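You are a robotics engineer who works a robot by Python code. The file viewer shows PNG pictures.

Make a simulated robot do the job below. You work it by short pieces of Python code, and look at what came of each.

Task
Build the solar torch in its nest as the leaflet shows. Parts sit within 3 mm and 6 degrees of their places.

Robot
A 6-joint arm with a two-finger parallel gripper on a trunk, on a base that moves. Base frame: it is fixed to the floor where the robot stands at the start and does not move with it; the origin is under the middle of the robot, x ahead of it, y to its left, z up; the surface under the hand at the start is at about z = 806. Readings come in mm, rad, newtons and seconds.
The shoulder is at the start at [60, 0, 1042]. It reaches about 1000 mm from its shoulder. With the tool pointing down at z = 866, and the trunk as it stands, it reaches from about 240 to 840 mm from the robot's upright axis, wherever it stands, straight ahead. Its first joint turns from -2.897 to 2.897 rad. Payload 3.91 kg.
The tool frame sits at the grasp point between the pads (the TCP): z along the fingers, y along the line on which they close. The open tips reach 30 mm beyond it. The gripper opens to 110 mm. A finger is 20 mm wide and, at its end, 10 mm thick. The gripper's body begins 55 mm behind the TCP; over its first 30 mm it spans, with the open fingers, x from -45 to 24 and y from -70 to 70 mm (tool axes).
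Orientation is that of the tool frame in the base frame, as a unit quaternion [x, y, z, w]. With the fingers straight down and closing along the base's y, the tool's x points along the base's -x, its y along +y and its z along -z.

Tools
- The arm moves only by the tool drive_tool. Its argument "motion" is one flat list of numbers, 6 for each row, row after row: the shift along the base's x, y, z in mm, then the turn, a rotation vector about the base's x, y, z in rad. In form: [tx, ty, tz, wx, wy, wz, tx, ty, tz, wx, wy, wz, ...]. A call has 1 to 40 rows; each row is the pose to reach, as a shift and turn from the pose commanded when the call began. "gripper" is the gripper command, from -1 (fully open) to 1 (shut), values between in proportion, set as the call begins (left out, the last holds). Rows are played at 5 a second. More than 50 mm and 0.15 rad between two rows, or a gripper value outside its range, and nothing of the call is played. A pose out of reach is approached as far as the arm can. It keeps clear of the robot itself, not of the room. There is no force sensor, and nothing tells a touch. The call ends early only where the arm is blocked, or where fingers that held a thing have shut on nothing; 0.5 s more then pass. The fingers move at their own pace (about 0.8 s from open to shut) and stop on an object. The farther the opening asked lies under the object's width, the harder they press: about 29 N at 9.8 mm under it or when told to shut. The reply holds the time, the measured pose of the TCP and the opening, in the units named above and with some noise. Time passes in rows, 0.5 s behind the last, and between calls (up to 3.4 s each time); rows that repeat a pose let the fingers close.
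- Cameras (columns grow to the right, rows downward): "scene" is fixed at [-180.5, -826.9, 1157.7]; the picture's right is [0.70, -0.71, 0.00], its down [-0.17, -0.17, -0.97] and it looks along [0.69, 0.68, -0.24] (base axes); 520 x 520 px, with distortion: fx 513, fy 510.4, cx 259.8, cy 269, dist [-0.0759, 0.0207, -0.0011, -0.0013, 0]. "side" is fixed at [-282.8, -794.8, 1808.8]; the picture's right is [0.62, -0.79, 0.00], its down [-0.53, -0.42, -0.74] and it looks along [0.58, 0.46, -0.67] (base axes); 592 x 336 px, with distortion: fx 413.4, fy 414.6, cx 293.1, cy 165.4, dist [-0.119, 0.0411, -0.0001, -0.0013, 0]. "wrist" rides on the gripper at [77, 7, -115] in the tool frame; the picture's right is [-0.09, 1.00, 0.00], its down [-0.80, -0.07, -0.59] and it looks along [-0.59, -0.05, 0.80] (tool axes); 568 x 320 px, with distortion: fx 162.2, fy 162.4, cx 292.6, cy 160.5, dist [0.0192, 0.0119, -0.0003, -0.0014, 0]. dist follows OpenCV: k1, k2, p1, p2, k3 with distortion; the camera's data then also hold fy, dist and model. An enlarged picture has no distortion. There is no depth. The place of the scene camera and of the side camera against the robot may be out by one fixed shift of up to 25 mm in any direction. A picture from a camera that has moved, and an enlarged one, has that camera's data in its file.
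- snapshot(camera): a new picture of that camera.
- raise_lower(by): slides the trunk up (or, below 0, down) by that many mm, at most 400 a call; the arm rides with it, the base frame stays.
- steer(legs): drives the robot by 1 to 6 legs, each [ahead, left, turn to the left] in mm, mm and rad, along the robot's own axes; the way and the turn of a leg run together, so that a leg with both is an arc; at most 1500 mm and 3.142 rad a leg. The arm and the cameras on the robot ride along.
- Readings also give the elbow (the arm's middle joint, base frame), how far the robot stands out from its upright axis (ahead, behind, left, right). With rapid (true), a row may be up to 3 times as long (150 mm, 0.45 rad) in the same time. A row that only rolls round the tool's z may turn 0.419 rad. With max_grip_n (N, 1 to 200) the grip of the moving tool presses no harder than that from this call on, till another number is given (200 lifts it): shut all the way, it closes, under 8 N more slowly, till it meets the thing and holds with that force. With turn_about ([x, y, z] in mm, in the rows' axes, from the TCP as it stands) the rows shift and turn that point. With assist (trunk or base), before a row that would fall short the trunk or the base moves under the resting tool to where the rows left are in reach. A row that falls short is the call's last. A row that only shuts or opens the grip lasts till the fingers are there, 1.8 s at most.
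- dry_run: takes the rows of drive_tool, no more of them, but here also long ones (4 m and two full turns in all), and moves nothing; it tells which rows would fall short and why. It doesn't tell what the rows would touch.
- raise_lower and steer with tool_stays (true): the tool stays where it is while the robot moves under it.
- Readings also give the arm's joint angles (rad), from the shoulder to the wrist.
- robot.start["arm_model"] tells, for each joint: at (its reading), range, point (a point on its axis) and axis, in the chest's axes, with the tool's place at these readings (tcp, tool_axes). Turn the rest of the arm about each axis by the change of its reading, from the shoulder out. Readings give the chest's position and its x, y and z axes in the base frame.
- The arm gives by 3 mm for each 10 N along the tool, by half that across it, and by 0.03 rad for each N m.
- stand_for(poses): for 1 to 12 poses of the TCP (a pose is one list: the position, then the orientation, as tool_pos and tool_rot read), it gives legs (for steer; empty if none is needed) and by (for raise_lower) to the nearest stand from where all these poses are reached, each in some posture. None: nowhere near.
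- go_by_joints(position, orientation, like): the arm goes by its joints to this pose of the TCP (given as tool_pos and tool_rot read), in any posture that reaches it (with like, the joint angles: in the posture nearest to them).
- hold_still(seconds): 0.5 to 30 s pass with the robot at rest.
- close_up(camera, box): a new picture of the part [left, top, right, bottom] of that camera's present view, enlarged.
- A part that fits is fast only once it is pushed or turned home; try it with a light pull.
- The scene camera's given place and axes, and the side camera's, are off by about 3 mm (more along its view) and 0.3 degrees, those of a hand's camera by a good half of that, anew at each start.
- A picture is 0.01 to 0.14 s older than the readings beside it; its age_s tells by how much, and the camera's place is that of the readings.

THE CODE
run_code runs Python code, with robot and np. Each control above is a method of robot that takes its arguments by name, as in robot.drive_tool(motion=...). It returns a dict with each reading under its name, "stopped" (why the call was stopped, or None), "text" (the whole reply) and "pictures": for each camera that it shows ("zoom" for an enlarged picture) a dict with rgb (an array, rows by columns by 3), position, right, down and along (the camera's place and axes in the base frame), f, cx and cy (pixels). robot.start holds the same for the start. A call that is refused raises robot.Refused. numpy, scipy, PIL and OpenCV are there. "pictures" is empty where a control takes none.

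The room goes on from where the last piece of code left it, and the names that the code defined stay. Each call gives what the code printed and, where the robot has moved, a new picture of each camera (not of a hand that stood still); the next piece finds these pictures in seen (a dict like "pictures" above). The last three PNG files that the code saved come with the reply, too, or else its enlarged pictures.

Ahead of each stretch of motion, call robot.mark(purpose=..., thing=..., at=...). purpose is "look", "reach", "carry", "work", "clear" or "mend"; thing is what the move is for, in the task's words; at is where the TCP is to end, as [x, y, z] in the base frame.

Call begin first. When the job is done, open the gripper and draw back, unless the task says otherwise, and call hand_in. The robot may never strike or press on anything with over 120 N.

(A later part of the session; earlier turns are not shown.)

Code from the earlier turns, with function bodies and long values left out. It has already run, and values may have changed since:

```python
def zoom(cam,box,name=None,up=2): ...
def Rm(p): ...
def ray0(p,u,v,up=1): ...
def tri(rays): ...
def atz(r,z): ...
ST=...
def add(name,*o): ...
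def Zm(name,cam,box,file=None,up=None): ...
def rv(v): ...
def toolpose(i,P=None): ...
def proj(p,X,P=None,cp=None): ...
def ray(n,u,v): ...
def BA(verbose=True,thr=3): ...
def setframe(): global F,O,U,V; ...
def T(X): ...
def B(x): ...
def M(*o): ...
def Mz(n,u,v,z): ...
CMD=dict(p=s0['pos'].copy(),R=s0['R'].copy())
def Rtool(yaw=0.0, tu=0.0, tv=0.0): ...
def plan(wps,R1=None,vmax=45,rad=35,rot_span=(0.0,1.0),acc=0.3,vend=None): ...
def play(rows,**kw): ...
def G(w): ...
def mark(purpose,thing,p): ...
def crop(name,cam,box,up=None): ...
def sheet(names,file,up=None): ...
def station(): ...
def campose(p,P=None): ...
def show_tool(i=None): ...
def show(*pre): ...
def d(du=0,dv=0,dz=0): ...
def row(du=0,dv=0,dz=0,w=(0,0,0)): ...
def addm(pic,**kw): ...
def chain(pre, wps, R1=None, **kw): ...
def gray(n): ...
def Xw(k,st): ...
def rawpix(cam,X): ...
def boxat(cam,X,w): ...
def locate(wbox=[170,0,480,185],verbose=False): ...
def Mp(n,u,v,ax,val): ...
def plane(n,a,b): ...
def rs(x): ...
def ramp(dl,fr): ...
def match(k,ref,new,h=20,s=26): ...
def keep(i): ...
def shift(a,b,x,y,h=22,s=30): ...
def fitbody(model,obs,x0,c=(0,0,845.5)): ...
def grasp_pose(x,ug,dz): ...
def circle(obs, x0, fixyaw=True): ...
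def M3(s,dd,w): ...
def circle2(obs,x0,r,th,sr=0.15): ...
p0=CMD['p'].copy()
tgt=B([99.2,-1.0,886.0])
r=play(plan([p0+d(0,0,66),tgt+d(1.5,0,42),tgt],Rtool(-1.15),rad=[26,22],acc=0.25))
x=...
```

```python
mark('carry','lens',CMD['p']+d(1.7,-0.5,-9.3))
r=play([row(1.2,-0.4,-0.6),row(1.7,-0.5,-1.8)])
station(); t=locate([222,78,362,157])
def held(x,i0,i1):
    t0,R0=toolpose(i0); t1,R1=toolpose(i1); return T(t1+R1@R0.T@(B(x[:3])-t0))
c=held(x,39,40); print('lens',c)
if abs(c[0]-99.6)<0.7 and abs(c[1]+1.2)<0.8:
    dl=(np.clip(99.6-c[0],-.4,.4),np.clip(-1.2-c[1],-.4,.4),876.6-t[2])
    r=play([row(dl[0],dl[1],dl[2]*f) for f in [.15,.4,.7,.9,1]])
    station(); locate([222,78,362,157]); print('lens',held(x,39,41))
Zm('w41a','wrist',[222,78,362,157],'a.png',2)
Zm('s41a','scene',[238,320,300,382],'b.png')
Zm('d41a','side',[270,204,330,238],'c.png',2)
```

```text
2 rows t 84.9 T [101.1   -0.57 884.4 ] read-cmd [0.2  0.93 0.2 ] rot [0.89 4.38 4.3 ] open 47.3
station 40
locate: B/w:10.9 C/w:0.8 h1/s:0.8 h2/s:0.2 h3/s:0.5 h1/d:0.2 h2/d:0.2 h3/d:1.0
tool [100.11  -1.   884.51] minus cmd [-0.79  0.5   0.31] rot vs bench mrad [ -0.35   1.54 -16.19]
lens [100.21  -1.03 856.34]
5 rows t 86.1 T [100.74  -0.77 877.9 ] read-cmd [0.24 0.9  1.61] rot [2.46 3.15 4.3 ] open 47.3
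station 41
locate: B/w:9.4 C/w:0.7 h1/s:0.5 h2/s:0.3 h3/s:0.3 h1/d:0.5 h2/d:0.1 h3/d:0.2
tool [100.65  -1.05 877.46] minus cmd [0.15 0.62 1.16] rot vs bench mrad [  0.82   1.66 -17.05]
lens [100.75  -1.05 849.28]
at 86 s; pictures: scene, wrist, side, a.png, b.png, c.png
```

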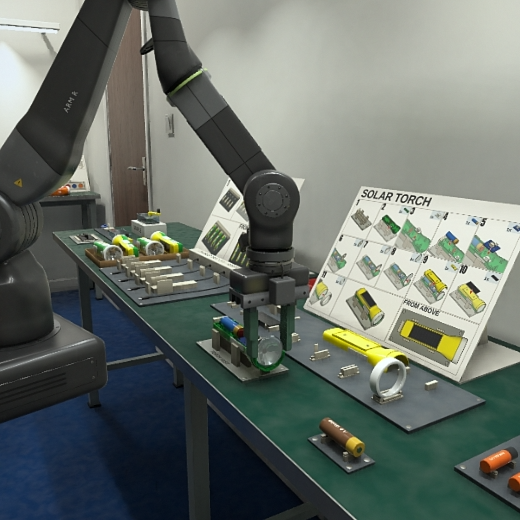

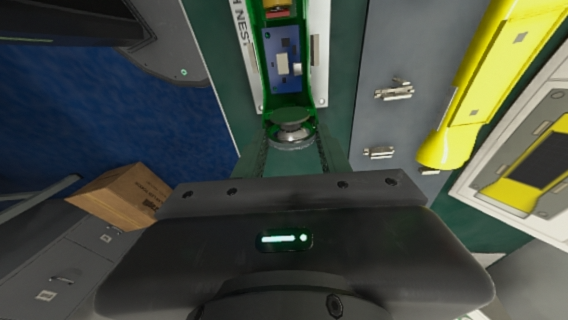

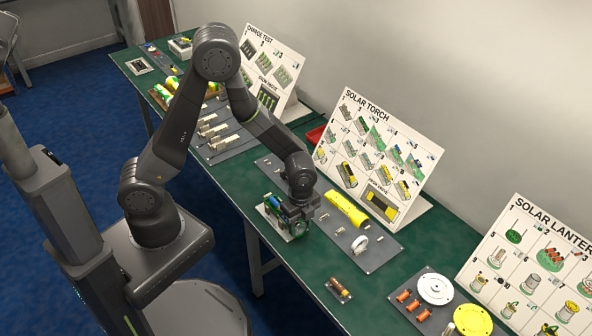

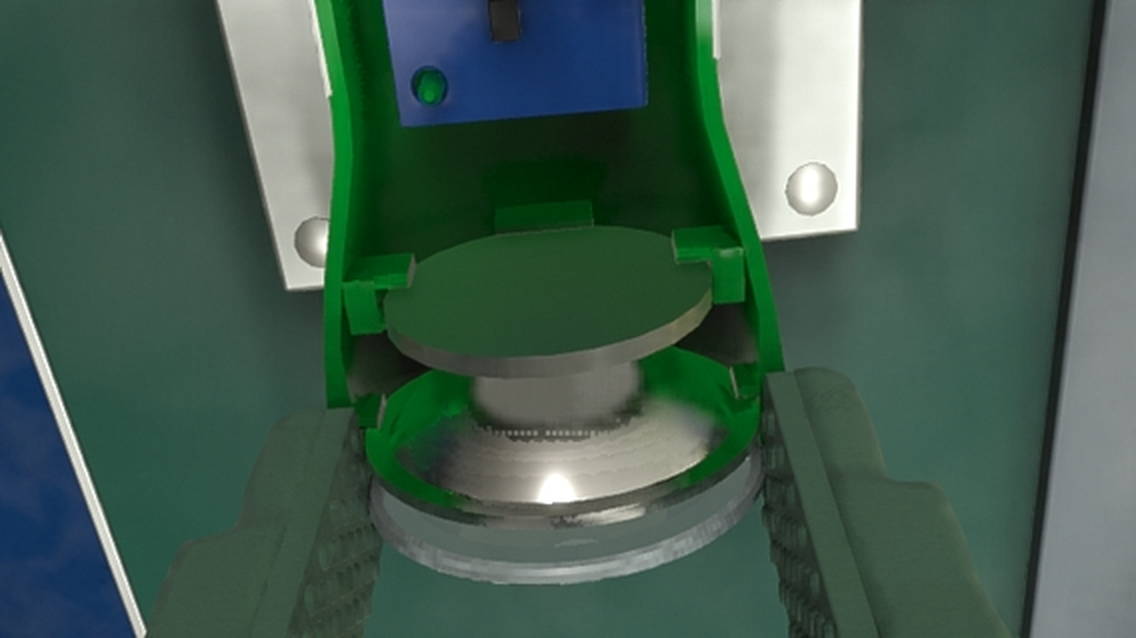

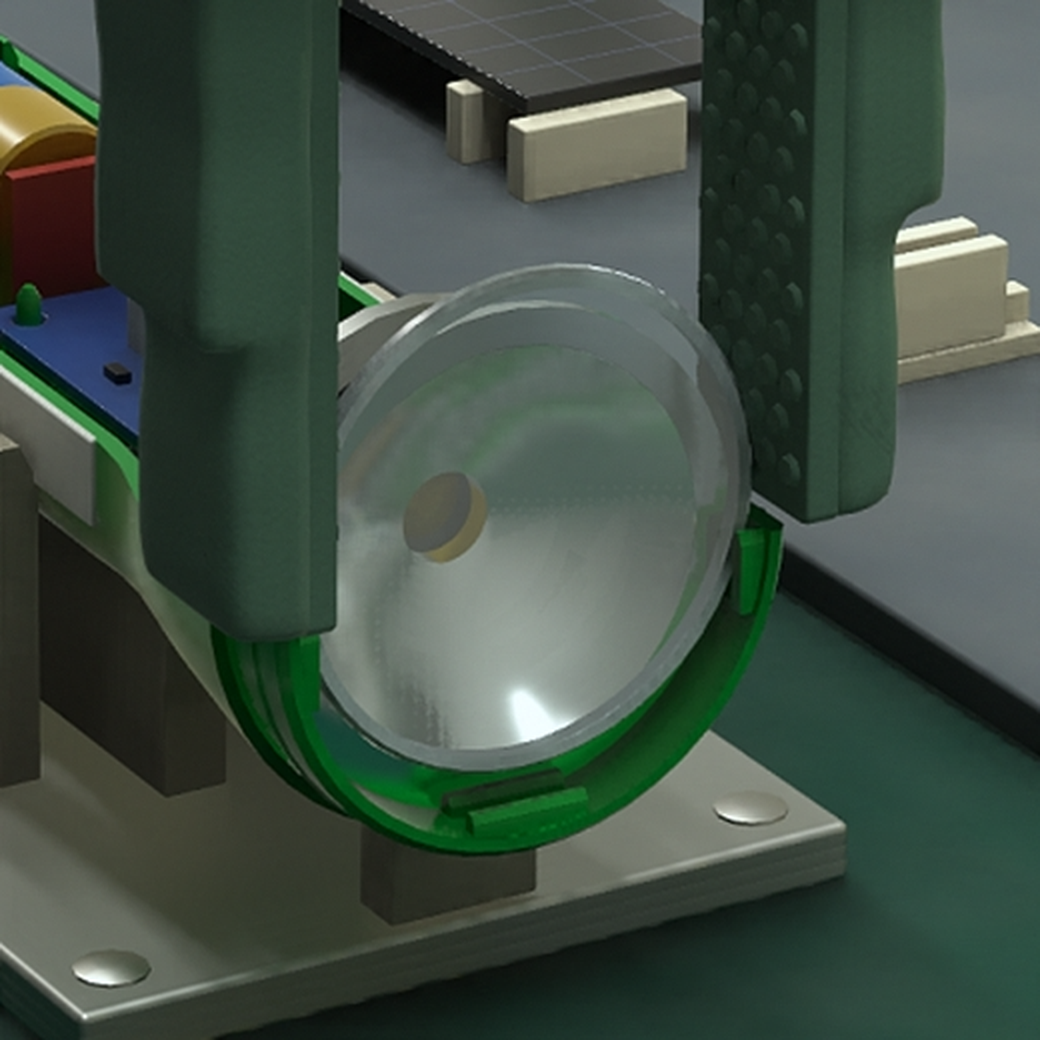

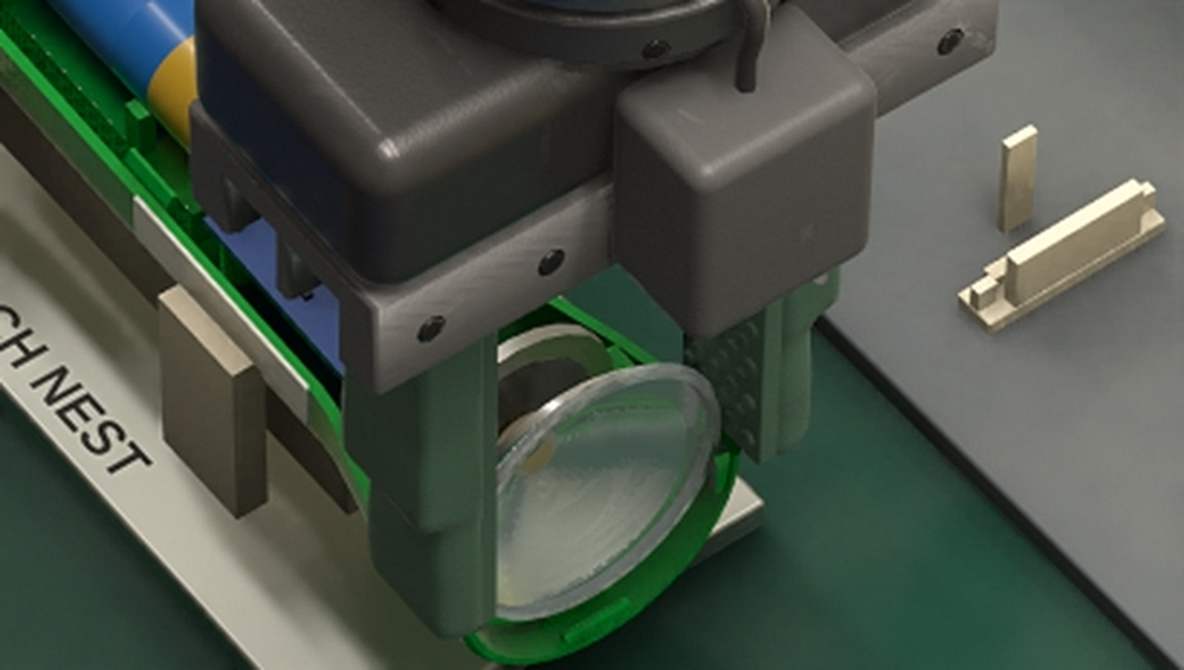

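```python
r=play([row(-0.6,0,-0.6),row(-0.9,0,-1.0)])
station(); t=locate([222,78,362,157]); print('lens',held(x,39,len(ST)-1))
Zm('s42a','scene',[238,320,300,382],'a.png')
print('shell vs hover',shift('s39a','s42a',520,825,22),shift('s39a','s42a',26,300,18,6))
if t[2]>875.8:
    mark('clear','lens',CMD['p'])
    r=play([row()],gripper=G(60)); station()
    Zm('w43a','wrist',[222,78,362,157],'b.png',2)
    Zm('s43a','scene',[238,320,300,382],'c.png')
```

```text
2 rows t 86.7 T [100.53  -2.27 876.5 ] read-cmd [ 0.93 -0.61  1.21] rot [ 2.81  0.34 -0.1 ] open 47.7
station 42
locate: B/w:7.8 C/w:1.1 h1/s:0.8 h2/s:0.5 h3/s:0.4 h1/d:0.2 h2/d:0.1 h3/d:0.9
tool [100.67  -1.68 876.11] minus cmd [ 1.07 -0.01  0.82] rot vs bench mrad [  2.89  -0.28 -16.87]
lens [100.82  -1.62 847.94]
shell vs hover (0, 16, 0.97) (4, 3, 0.96)
1 rows t 87.5 T [ 99.07  -3.39 873.3 ] read-cmd [-0.53 -1.72 -1.99] rot [2.81 0.34 4.3 ] open 60.0
station 43
at 88 s; pictures: scene, wrist, side, a.png, b.png, c.png
```

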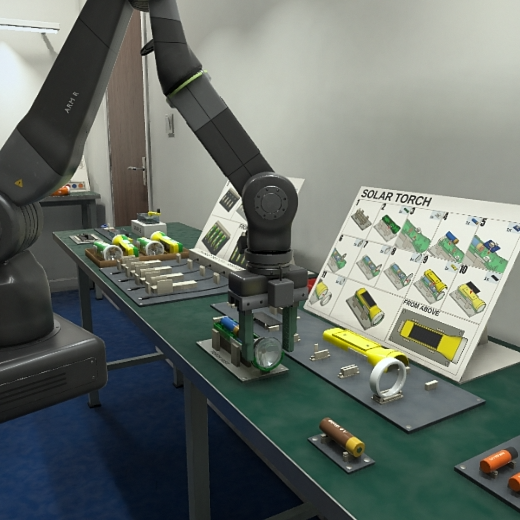

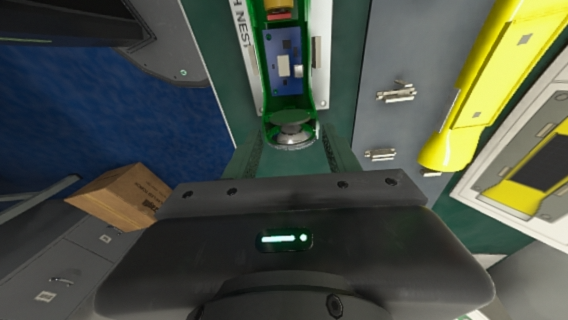

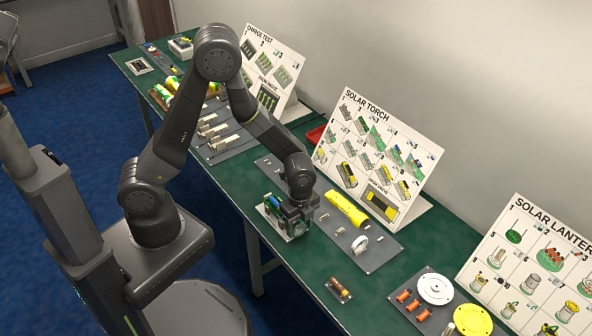

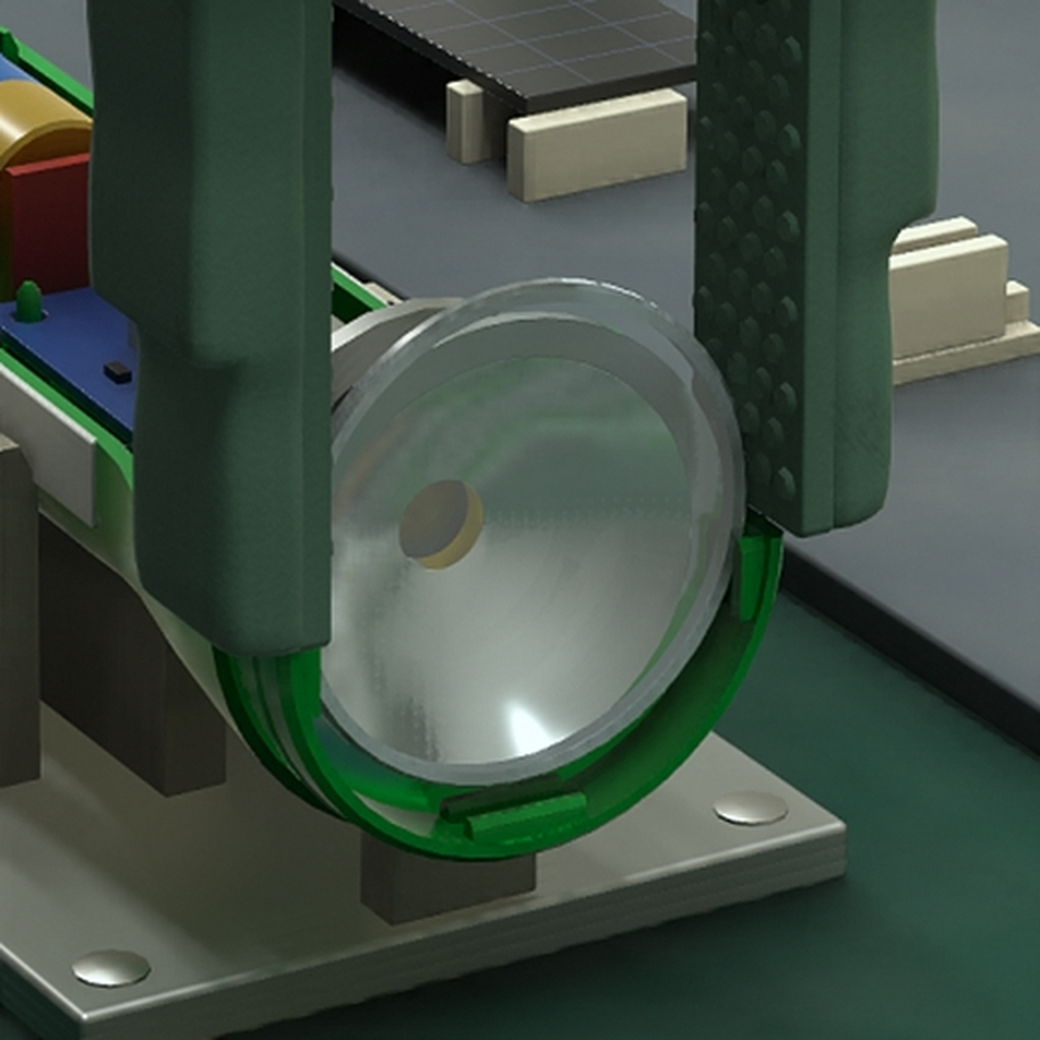

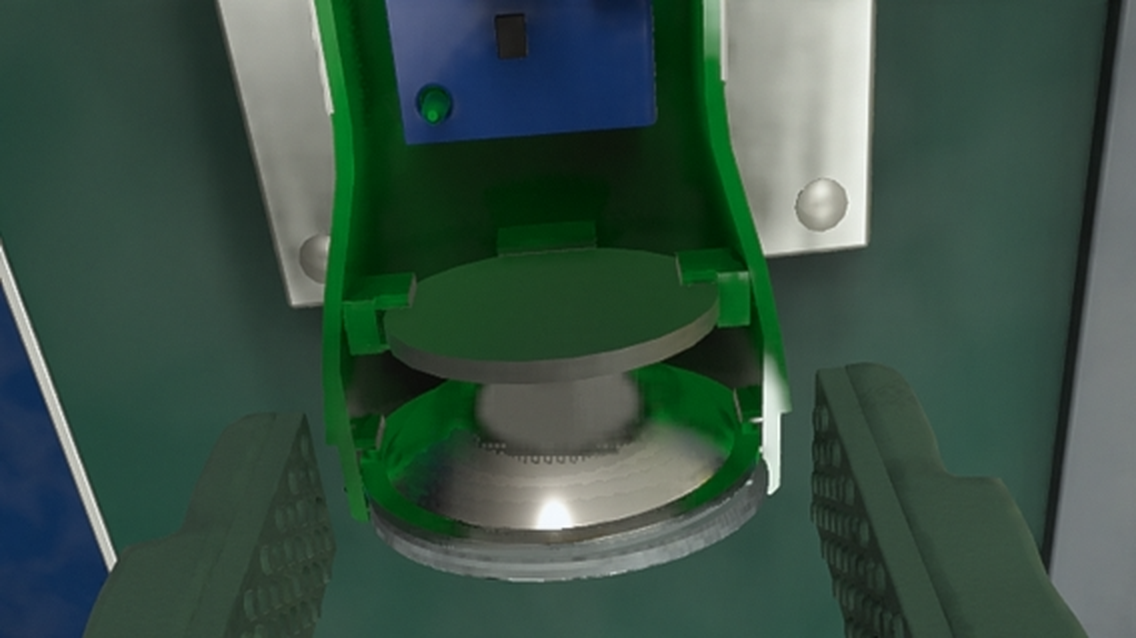

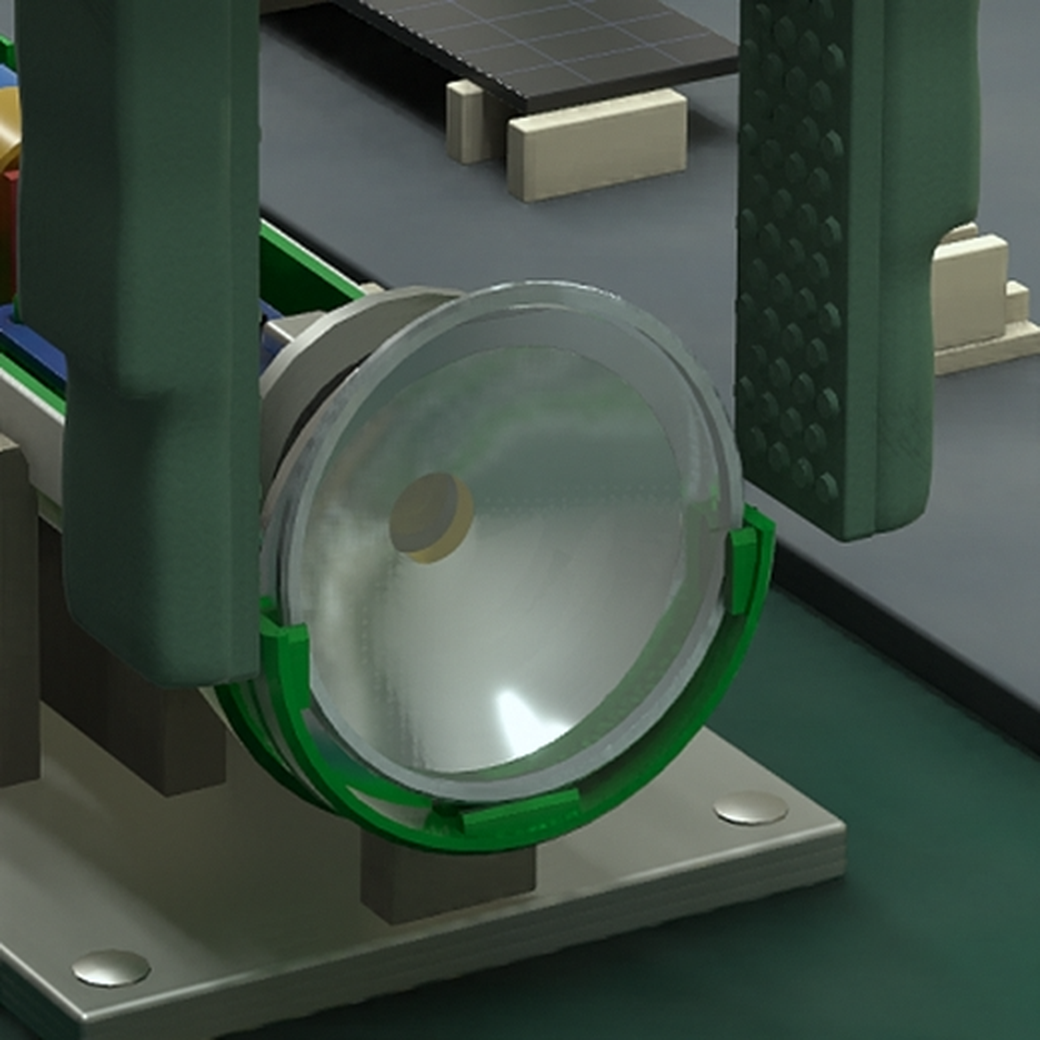

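```python
locate([222,78,362,157])
Zm('w43b','wrist',[255,112,330,154],'a.png',3)
Zm('s43b','scene',[250,348,288,378],'b.png')
Zm('d43a','side',[285,212,320,240],'c.png',2)
```

```text
locate: h1/s:0.9 h2/s:0.6 h3/s:0.2 h1/d:0.7 h2/d:0.2 h3/d:1.0
tool [ 99.22  -2.11 874.07] minus cmd [-0.38 -0.44 -1.22] rot vs bench mrad [  2.71   0.35 -17.15]
at 88 s; pictures: a.png, b.png, c.png
```

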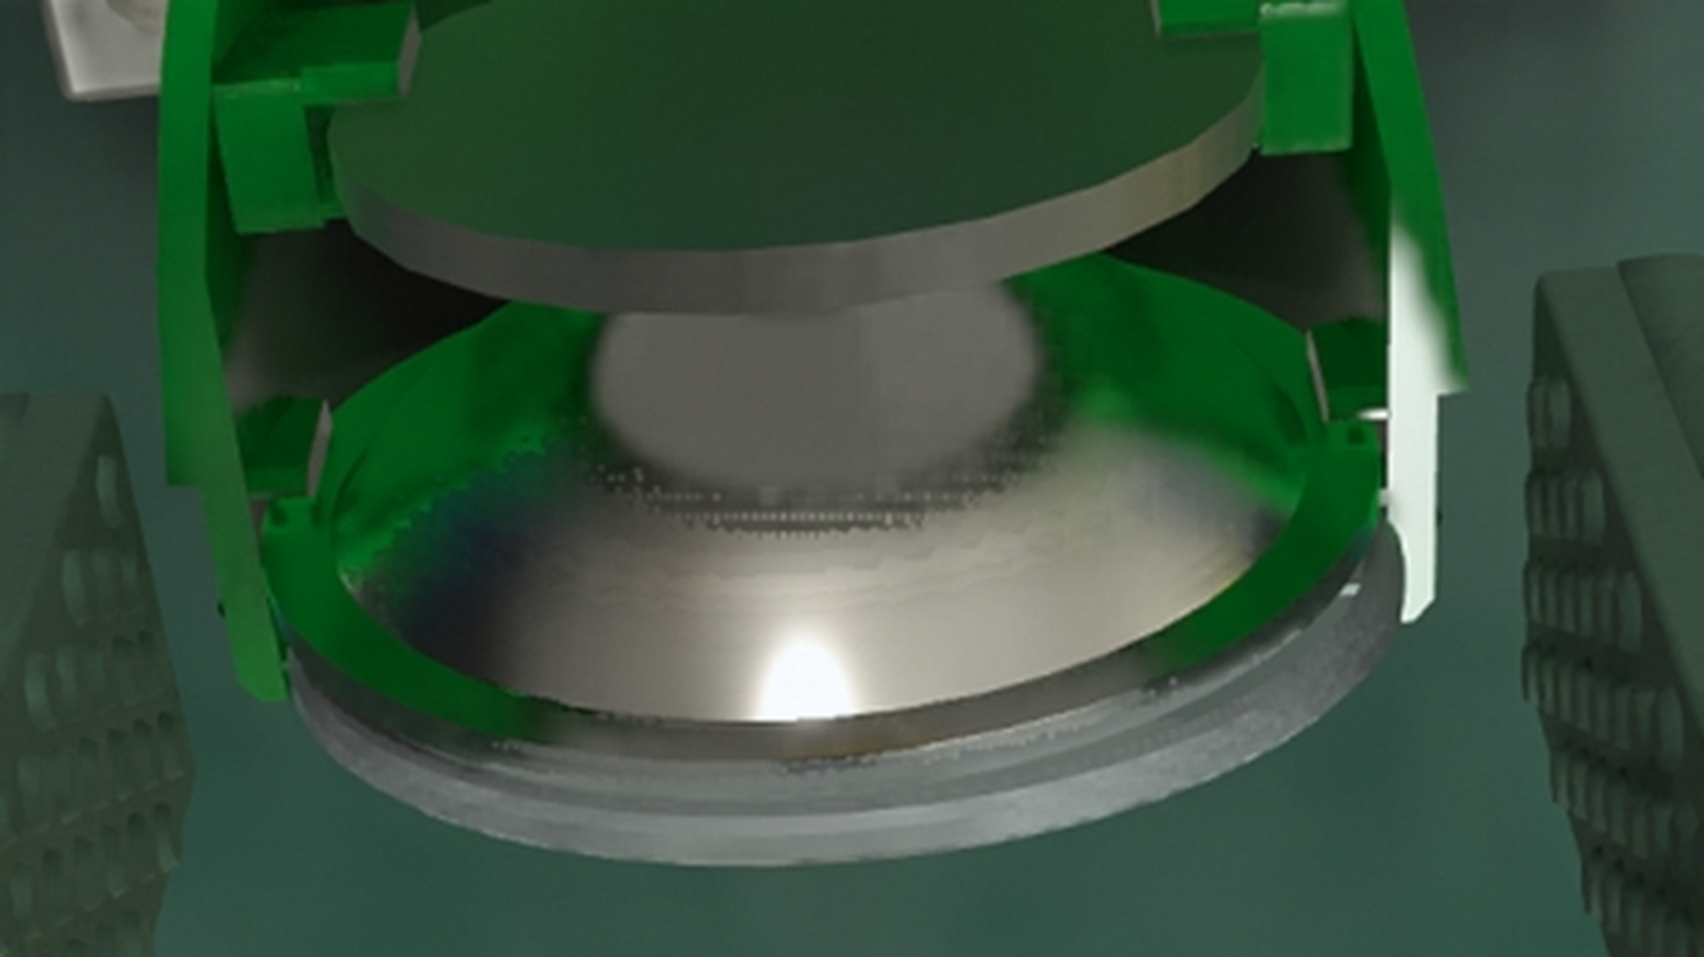

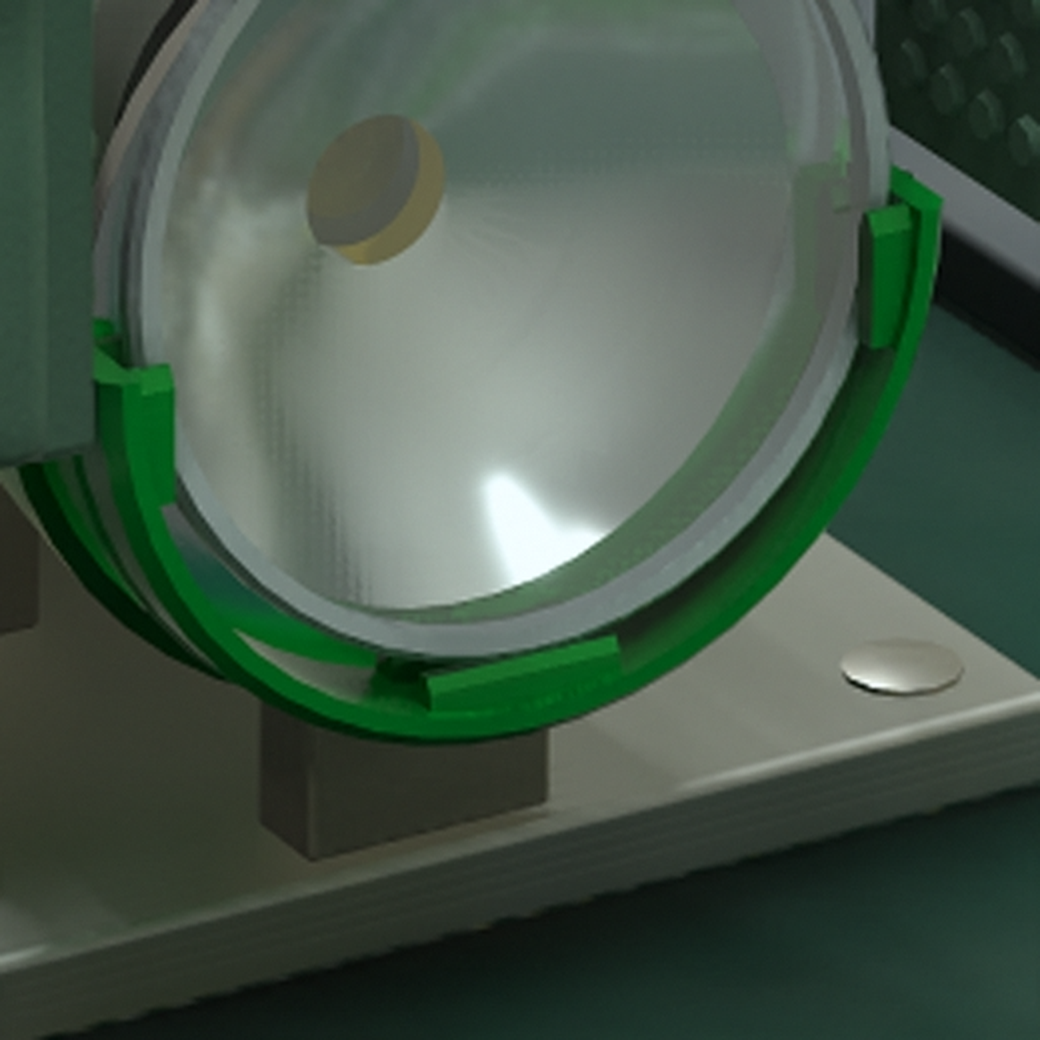

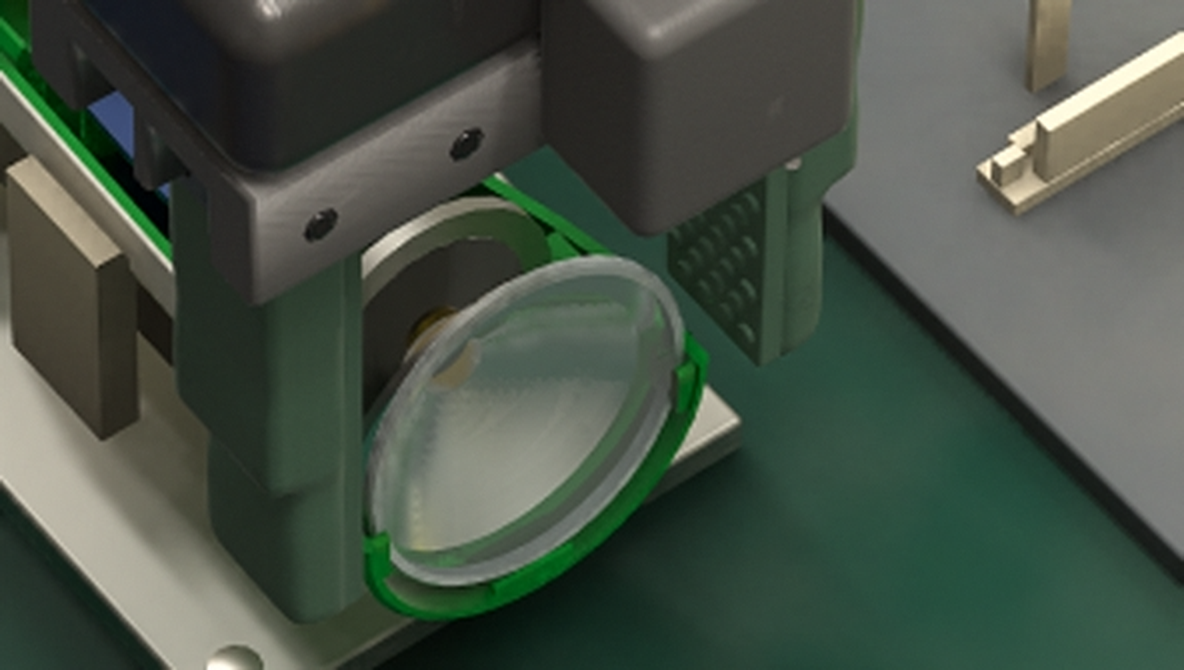

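```python
addm('w43a',C=(821,204)); keep(43); BA(False); show_tool()
xl=circle2([('w43b',*p,.5) for p in [(760,867),(1000,843),(500,840),(350,761),(1250,746)]]+[('w43b',*p,0) for p in [(1405,580),(290,670)]]
 +[('s43b',*p,.5) for p in [(440,658),(300,616),(700,580),(820,436),(200,520),(893,160),(142,300)]]+[('s43a',*p,-.5) for p in [(540,279),(400,331),(310,440),(275,570)]]+[('s43a',*p,.5) for p in [(700,365),(742,490)]]
 +[('d43a',*p,.5) for p in [(686,335),(445,586),(600,504)]]+[('d43a',*p,-.5) for p in [(600,254),(480,299),(400,393),(367,490)]],[101,-2,847],24.1,1.8,0.2)
xr=circle2([('w43b',*p,.5) for p in [(760,792),(500,770)]]+[('w43b',*p,-.5) for p in [(760,760),(1000,733),(500,738),(1250,630),(1384,470),(260,545)]]
 +[('s43a',*p,-.5) for p in [(520,300),(280,470),(259,560)]]+[('s43b',*p,.5) for p in [(330,665),(250,637)]],[96,-2,845],24.1,1.6,0.2)
print('blocks',Mz('w43a',748,270,844.8),Mz('w43a',749,325,844.8),Mz('w43a',344,305,844.8),Mz('w43a',353,355,844.8))
print('ribs',[Mz('w43b',*p,845) for p in [(1375,414),(1385,497),(1352,590),(280,494),(285,665)]])
print('lip',Mz('w43b',1410,622,845.3),Mz('w43b',270,702,845.3),'step',Mz('w43b',1469,389,845.3),Mz('w43b',168,486,845.3))
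print('front rib top',Mp('s43b',424,674,1,-9.5),Mp('s43b',616,636,1,4.3))
```

```text
tool [ 99.15  -2.21 873.98] minus cmd [-0.45 -0.54 -1.31] rot vs bench mrad [  2.65   0.52 -16.35]
centre [100.45  -1.72 846.88] tilt(top to head) yaw deg [-5.56 -0.71] r thick [24.17  2.01] res [-0.8 -1.7 -0.4  6.6  9.3  0.4 -5.8 -1.9 -0.6  5.6  2.   0.8  0.8 -2.   2.   0.3  0.6  1.9 -1.8 -2.4  0.8 -0.6 -4.5 -0.3  1.  -2.2 -2.8  0.4  1. ]
centre [ 96.7   -2.53 844.44] tilt(top to head) yaw deg [-0.63 -0.81] r thick [24.39  1.44] res [ 1.  -0.9  0.8 -3.   0.4  0.8 -0.6 -1.4 -0.8  0.5 -5.2 -0.1 -0.3  1.5 -0.8]
blocks [ 77.    20.87 844.8 ] [ 83.47  20.82 844.8 ] [ 76.22 -24.98 844.8 ] [ 82.26 -25.18 844.8 ]
ribs [array([ 95.49,  21.6 , 845.  ]), array([ 99.51,  21.95, 845.  ]), array([103.95,  20.41, 845.  ]), array([ 94.27, -25.95, 845.  ]), array([102.69, -27.41, 845.  ])]
lip [105.67  22.91 845.3 ] [104.34 -28.39 845.3 ] step [ 94.59  25.59 845.3 ] [ 93.23 -30.65 845.3 ]
front rib top [104.17  -9.5  823.46] [102.04   4.3  821.74]
at 88 s; pictures: none, as the robot has not moved
```

```python
mark('mend','lens',B([110,-0.5,858]))
p0=CMD['p'].copy()
r=play(plan([p0+d(12,0,-3),B([119.5,-1.8,860])],Rtool(-0.6),rad=8,vmax=20))
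assert T(r['tool_pos'])[0]>117.3
r=play([row()]*5+[row(-2.5,0,0),row(-5,0,0),row(-7,0.3,-0.3),row(-8.4,0.9,-1.0),row(-9.4,1.5,-1.8)],gripper=G(5),max_grip_n=200)
station(); locate([222,60,382,157])
Zm('w44a','wrist',[222,70,362,149],'a.png',3)
Zm('s44a','scene',[238,320,300,382],'b.png')
```

```text
4 rows t 88.6 T [120.16  -1.74 861.8 ] read-cmd [0.66 0.06 1.8 ] rot [2.45 3.16 0.3 ] open 60.0
10 rows t 91.7 T [110.    -0.13 858.8 ] read-cmd [-0.1   0.17  0.6 ] rot [-0.71  5.61  0.3 ] open 5.5
station 44
locate: C/w:1.2 p2b/w:0.8 h1/s:0.1 h2/s:0.2 h3/s:0.1 h1/d:0.9 h2/d:0.4 h3/d:0.6
tool [110.1   -0.51 858.72] minus cmd [-0.   -0.21  0.52] rot vs bench mrad [ -0.14   6.03 -11.04]
at 92 s; pictures: scene, wrist, side, a.png, b.png
```

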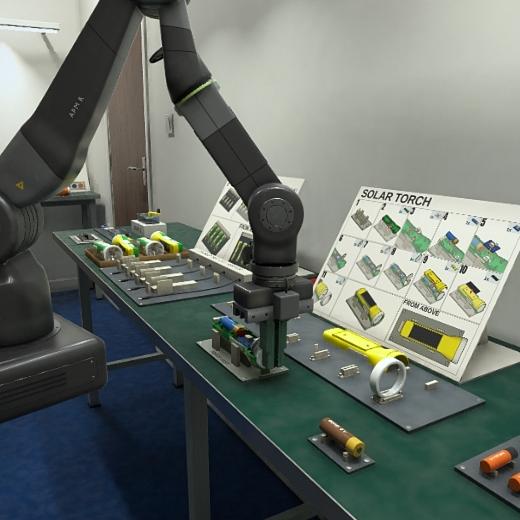

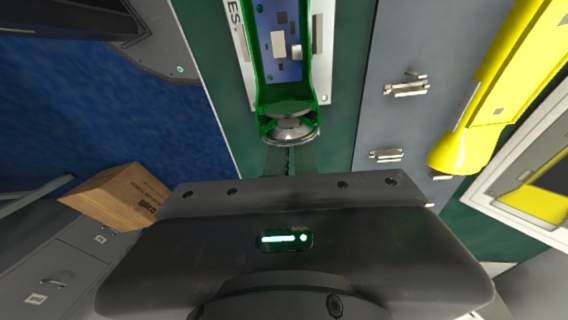

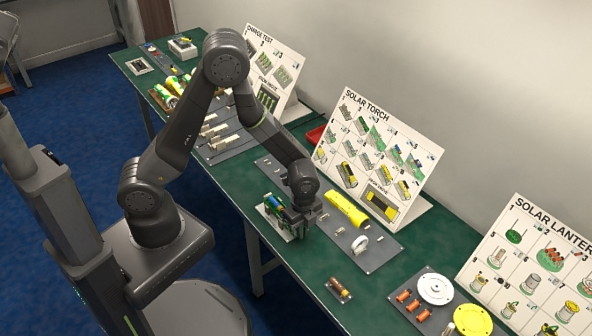

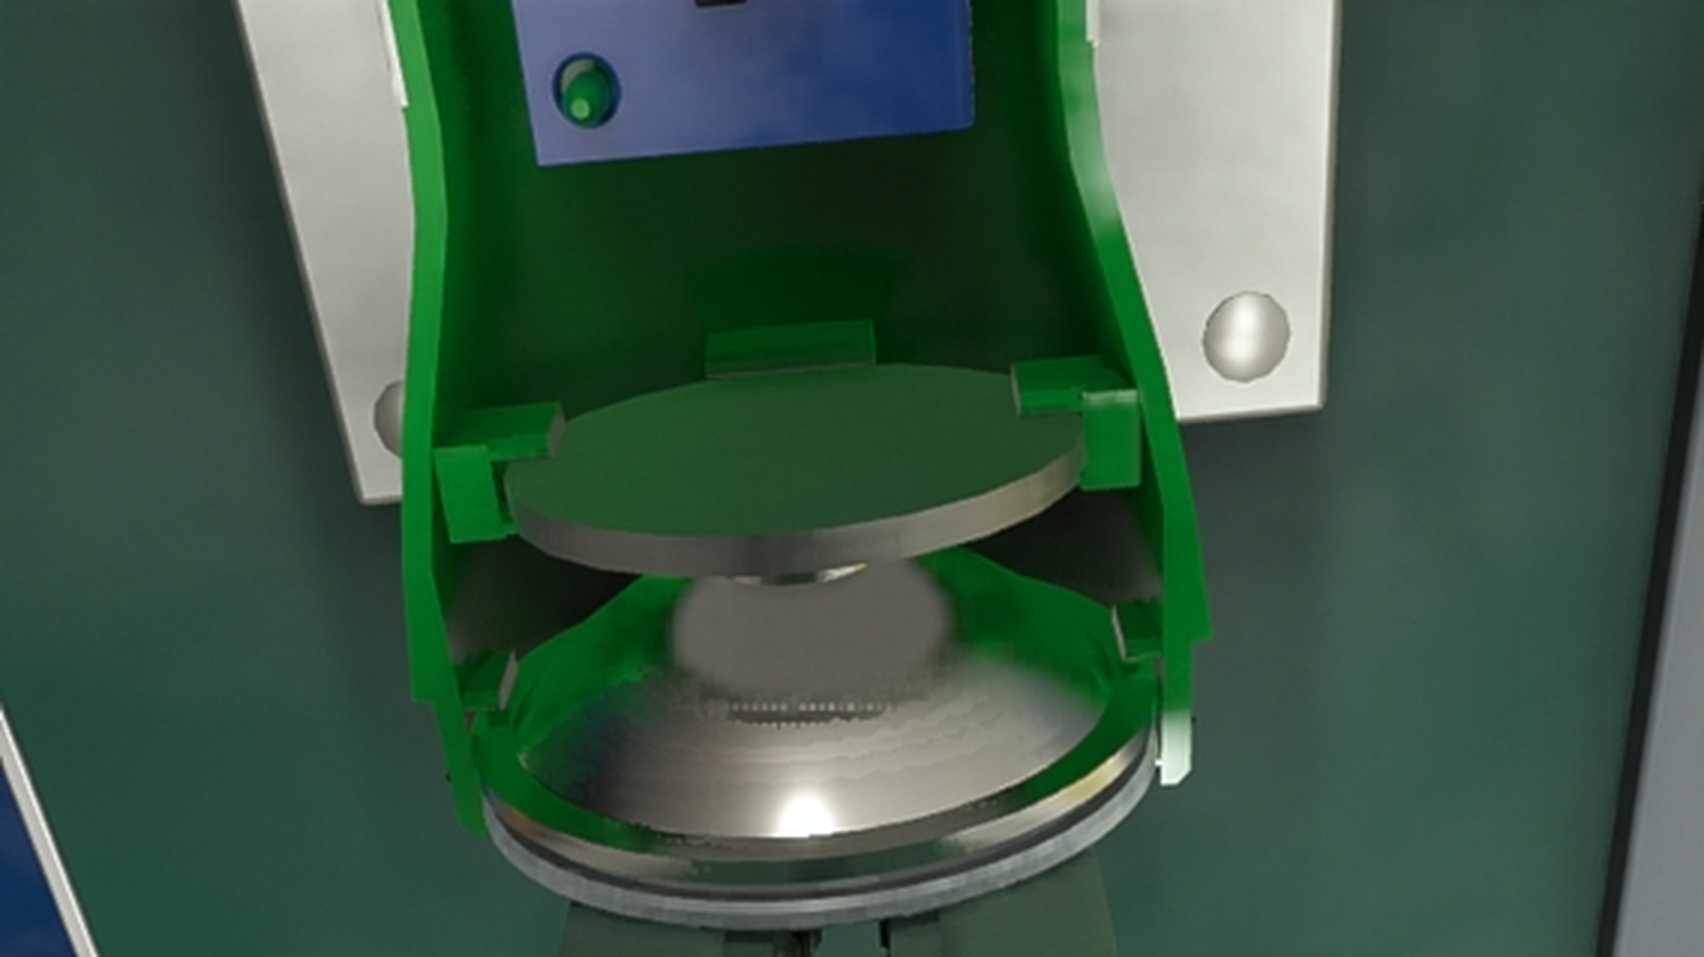

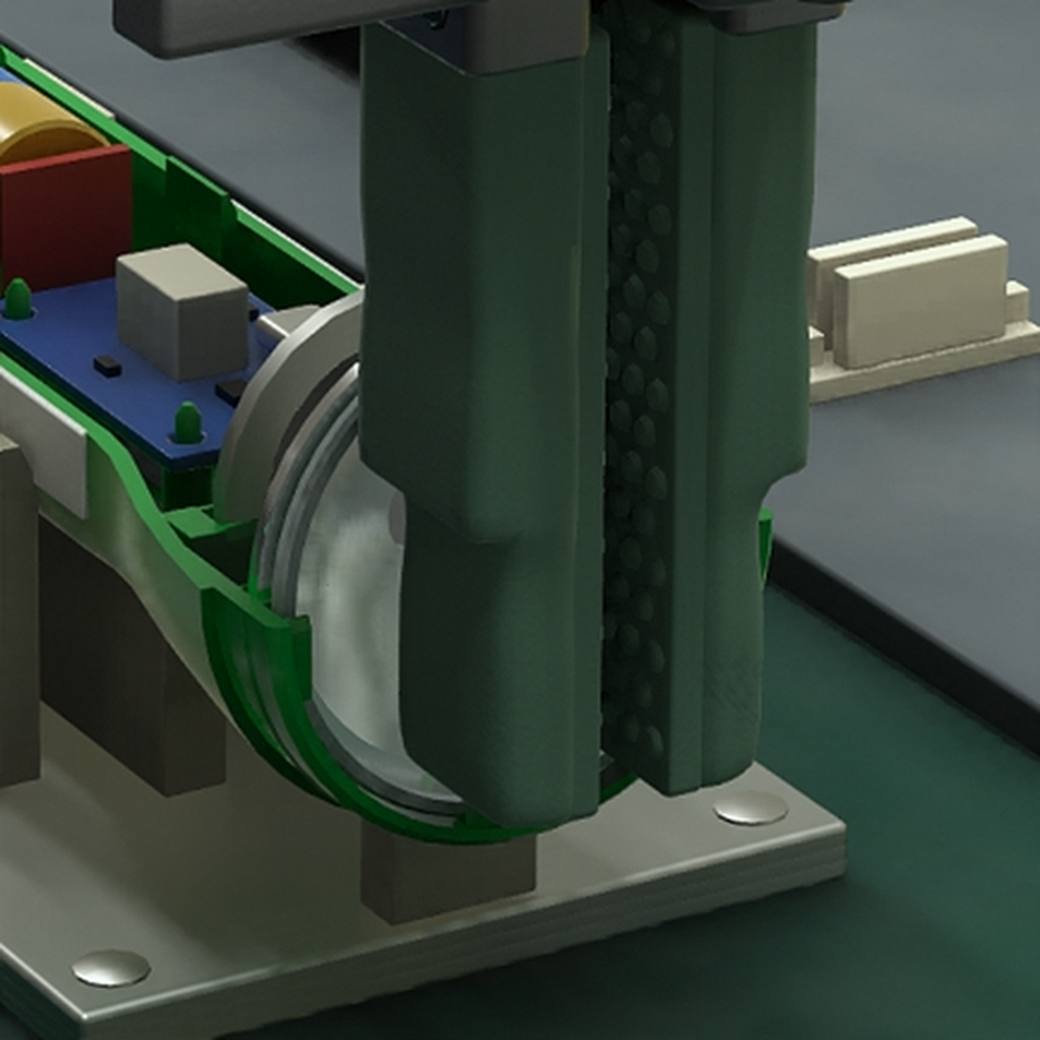

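```python
gt,gh=Mz('d23a',1031,750,813.4),Mz('d23a',1218,907,813.4); lipn=Mz('d22a',1674,864,805.0)
print(gt,gh,lipn,M(('s38a',968,812),('d22a',1674,864)))
pa,pb=np.array([48.87,187.81]),np.array([108.69,189.94]); ax=(pb-pa)/np.linalg.norm(pb-pa)
s_lip=(lipn[:2]-pa)@ax; print('pad1 in shell frame',102.6-s_lip,'strip',102.6-s_lip+(gt[:2]-pa)@ax,102.6-s_lip+(gh[:2]-pa)@ax)
g=pa+ax*(s_lip-102.6+19); print(g)
tgt=B([g[0],g[1],862]); p0=CMD['p']+d(7,0,0.5)
mark('reach','yellow upper shell',B([g[0],g[1],836.8]))
r=play(chain([row(7,0,0.5)],[p0+d(14,8,22),tgt+d(8,-12,30),tgt],Rtool(2.04),rad=[14,25],acc=0.3),gripper=G(58))
station(); locate([100,0,420,185])
Zm('w45a','wrist',[190,0,400,190],'a.png',3)
Zm('s45n','scene',[205,305,292,392],'b.png')
Zm('d45n','side',[245,190,325,245],'c.png',2)
```

```text
[ 82.35 169.11 813.4 ] [130.76 171.11 813.4 ] [179.7  167.04 805.  ] (array([179.92, 167.1 , 805.18]), [0.21, 0.21])
pad1 in shell frame -27.40582009304171 strip 5.385868885917304 53.83937727650168
[ 95.25 189.46]
10 rows t 94.2 T [ 96.24 188.6  861.  ] read-cmd [ 0.99 -0.86 -1.  ] rot [-2.8  -0.42 -2.97] open 57.7
station 45
locate: h1/s:0.1 h2/s:0.3 h3/s:0.6 h1/d:0.1 h2/d:0.7 h3/d:0.3
tool [ 96.29 188.33 861.02] minus cmd [ 1.04 -1.13 -0.98] rot vs bench mrad [-1.79 -0.33 32.18]
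at 94 s; pictures: scene, wrist, side, a.png, b.png, c.png
```

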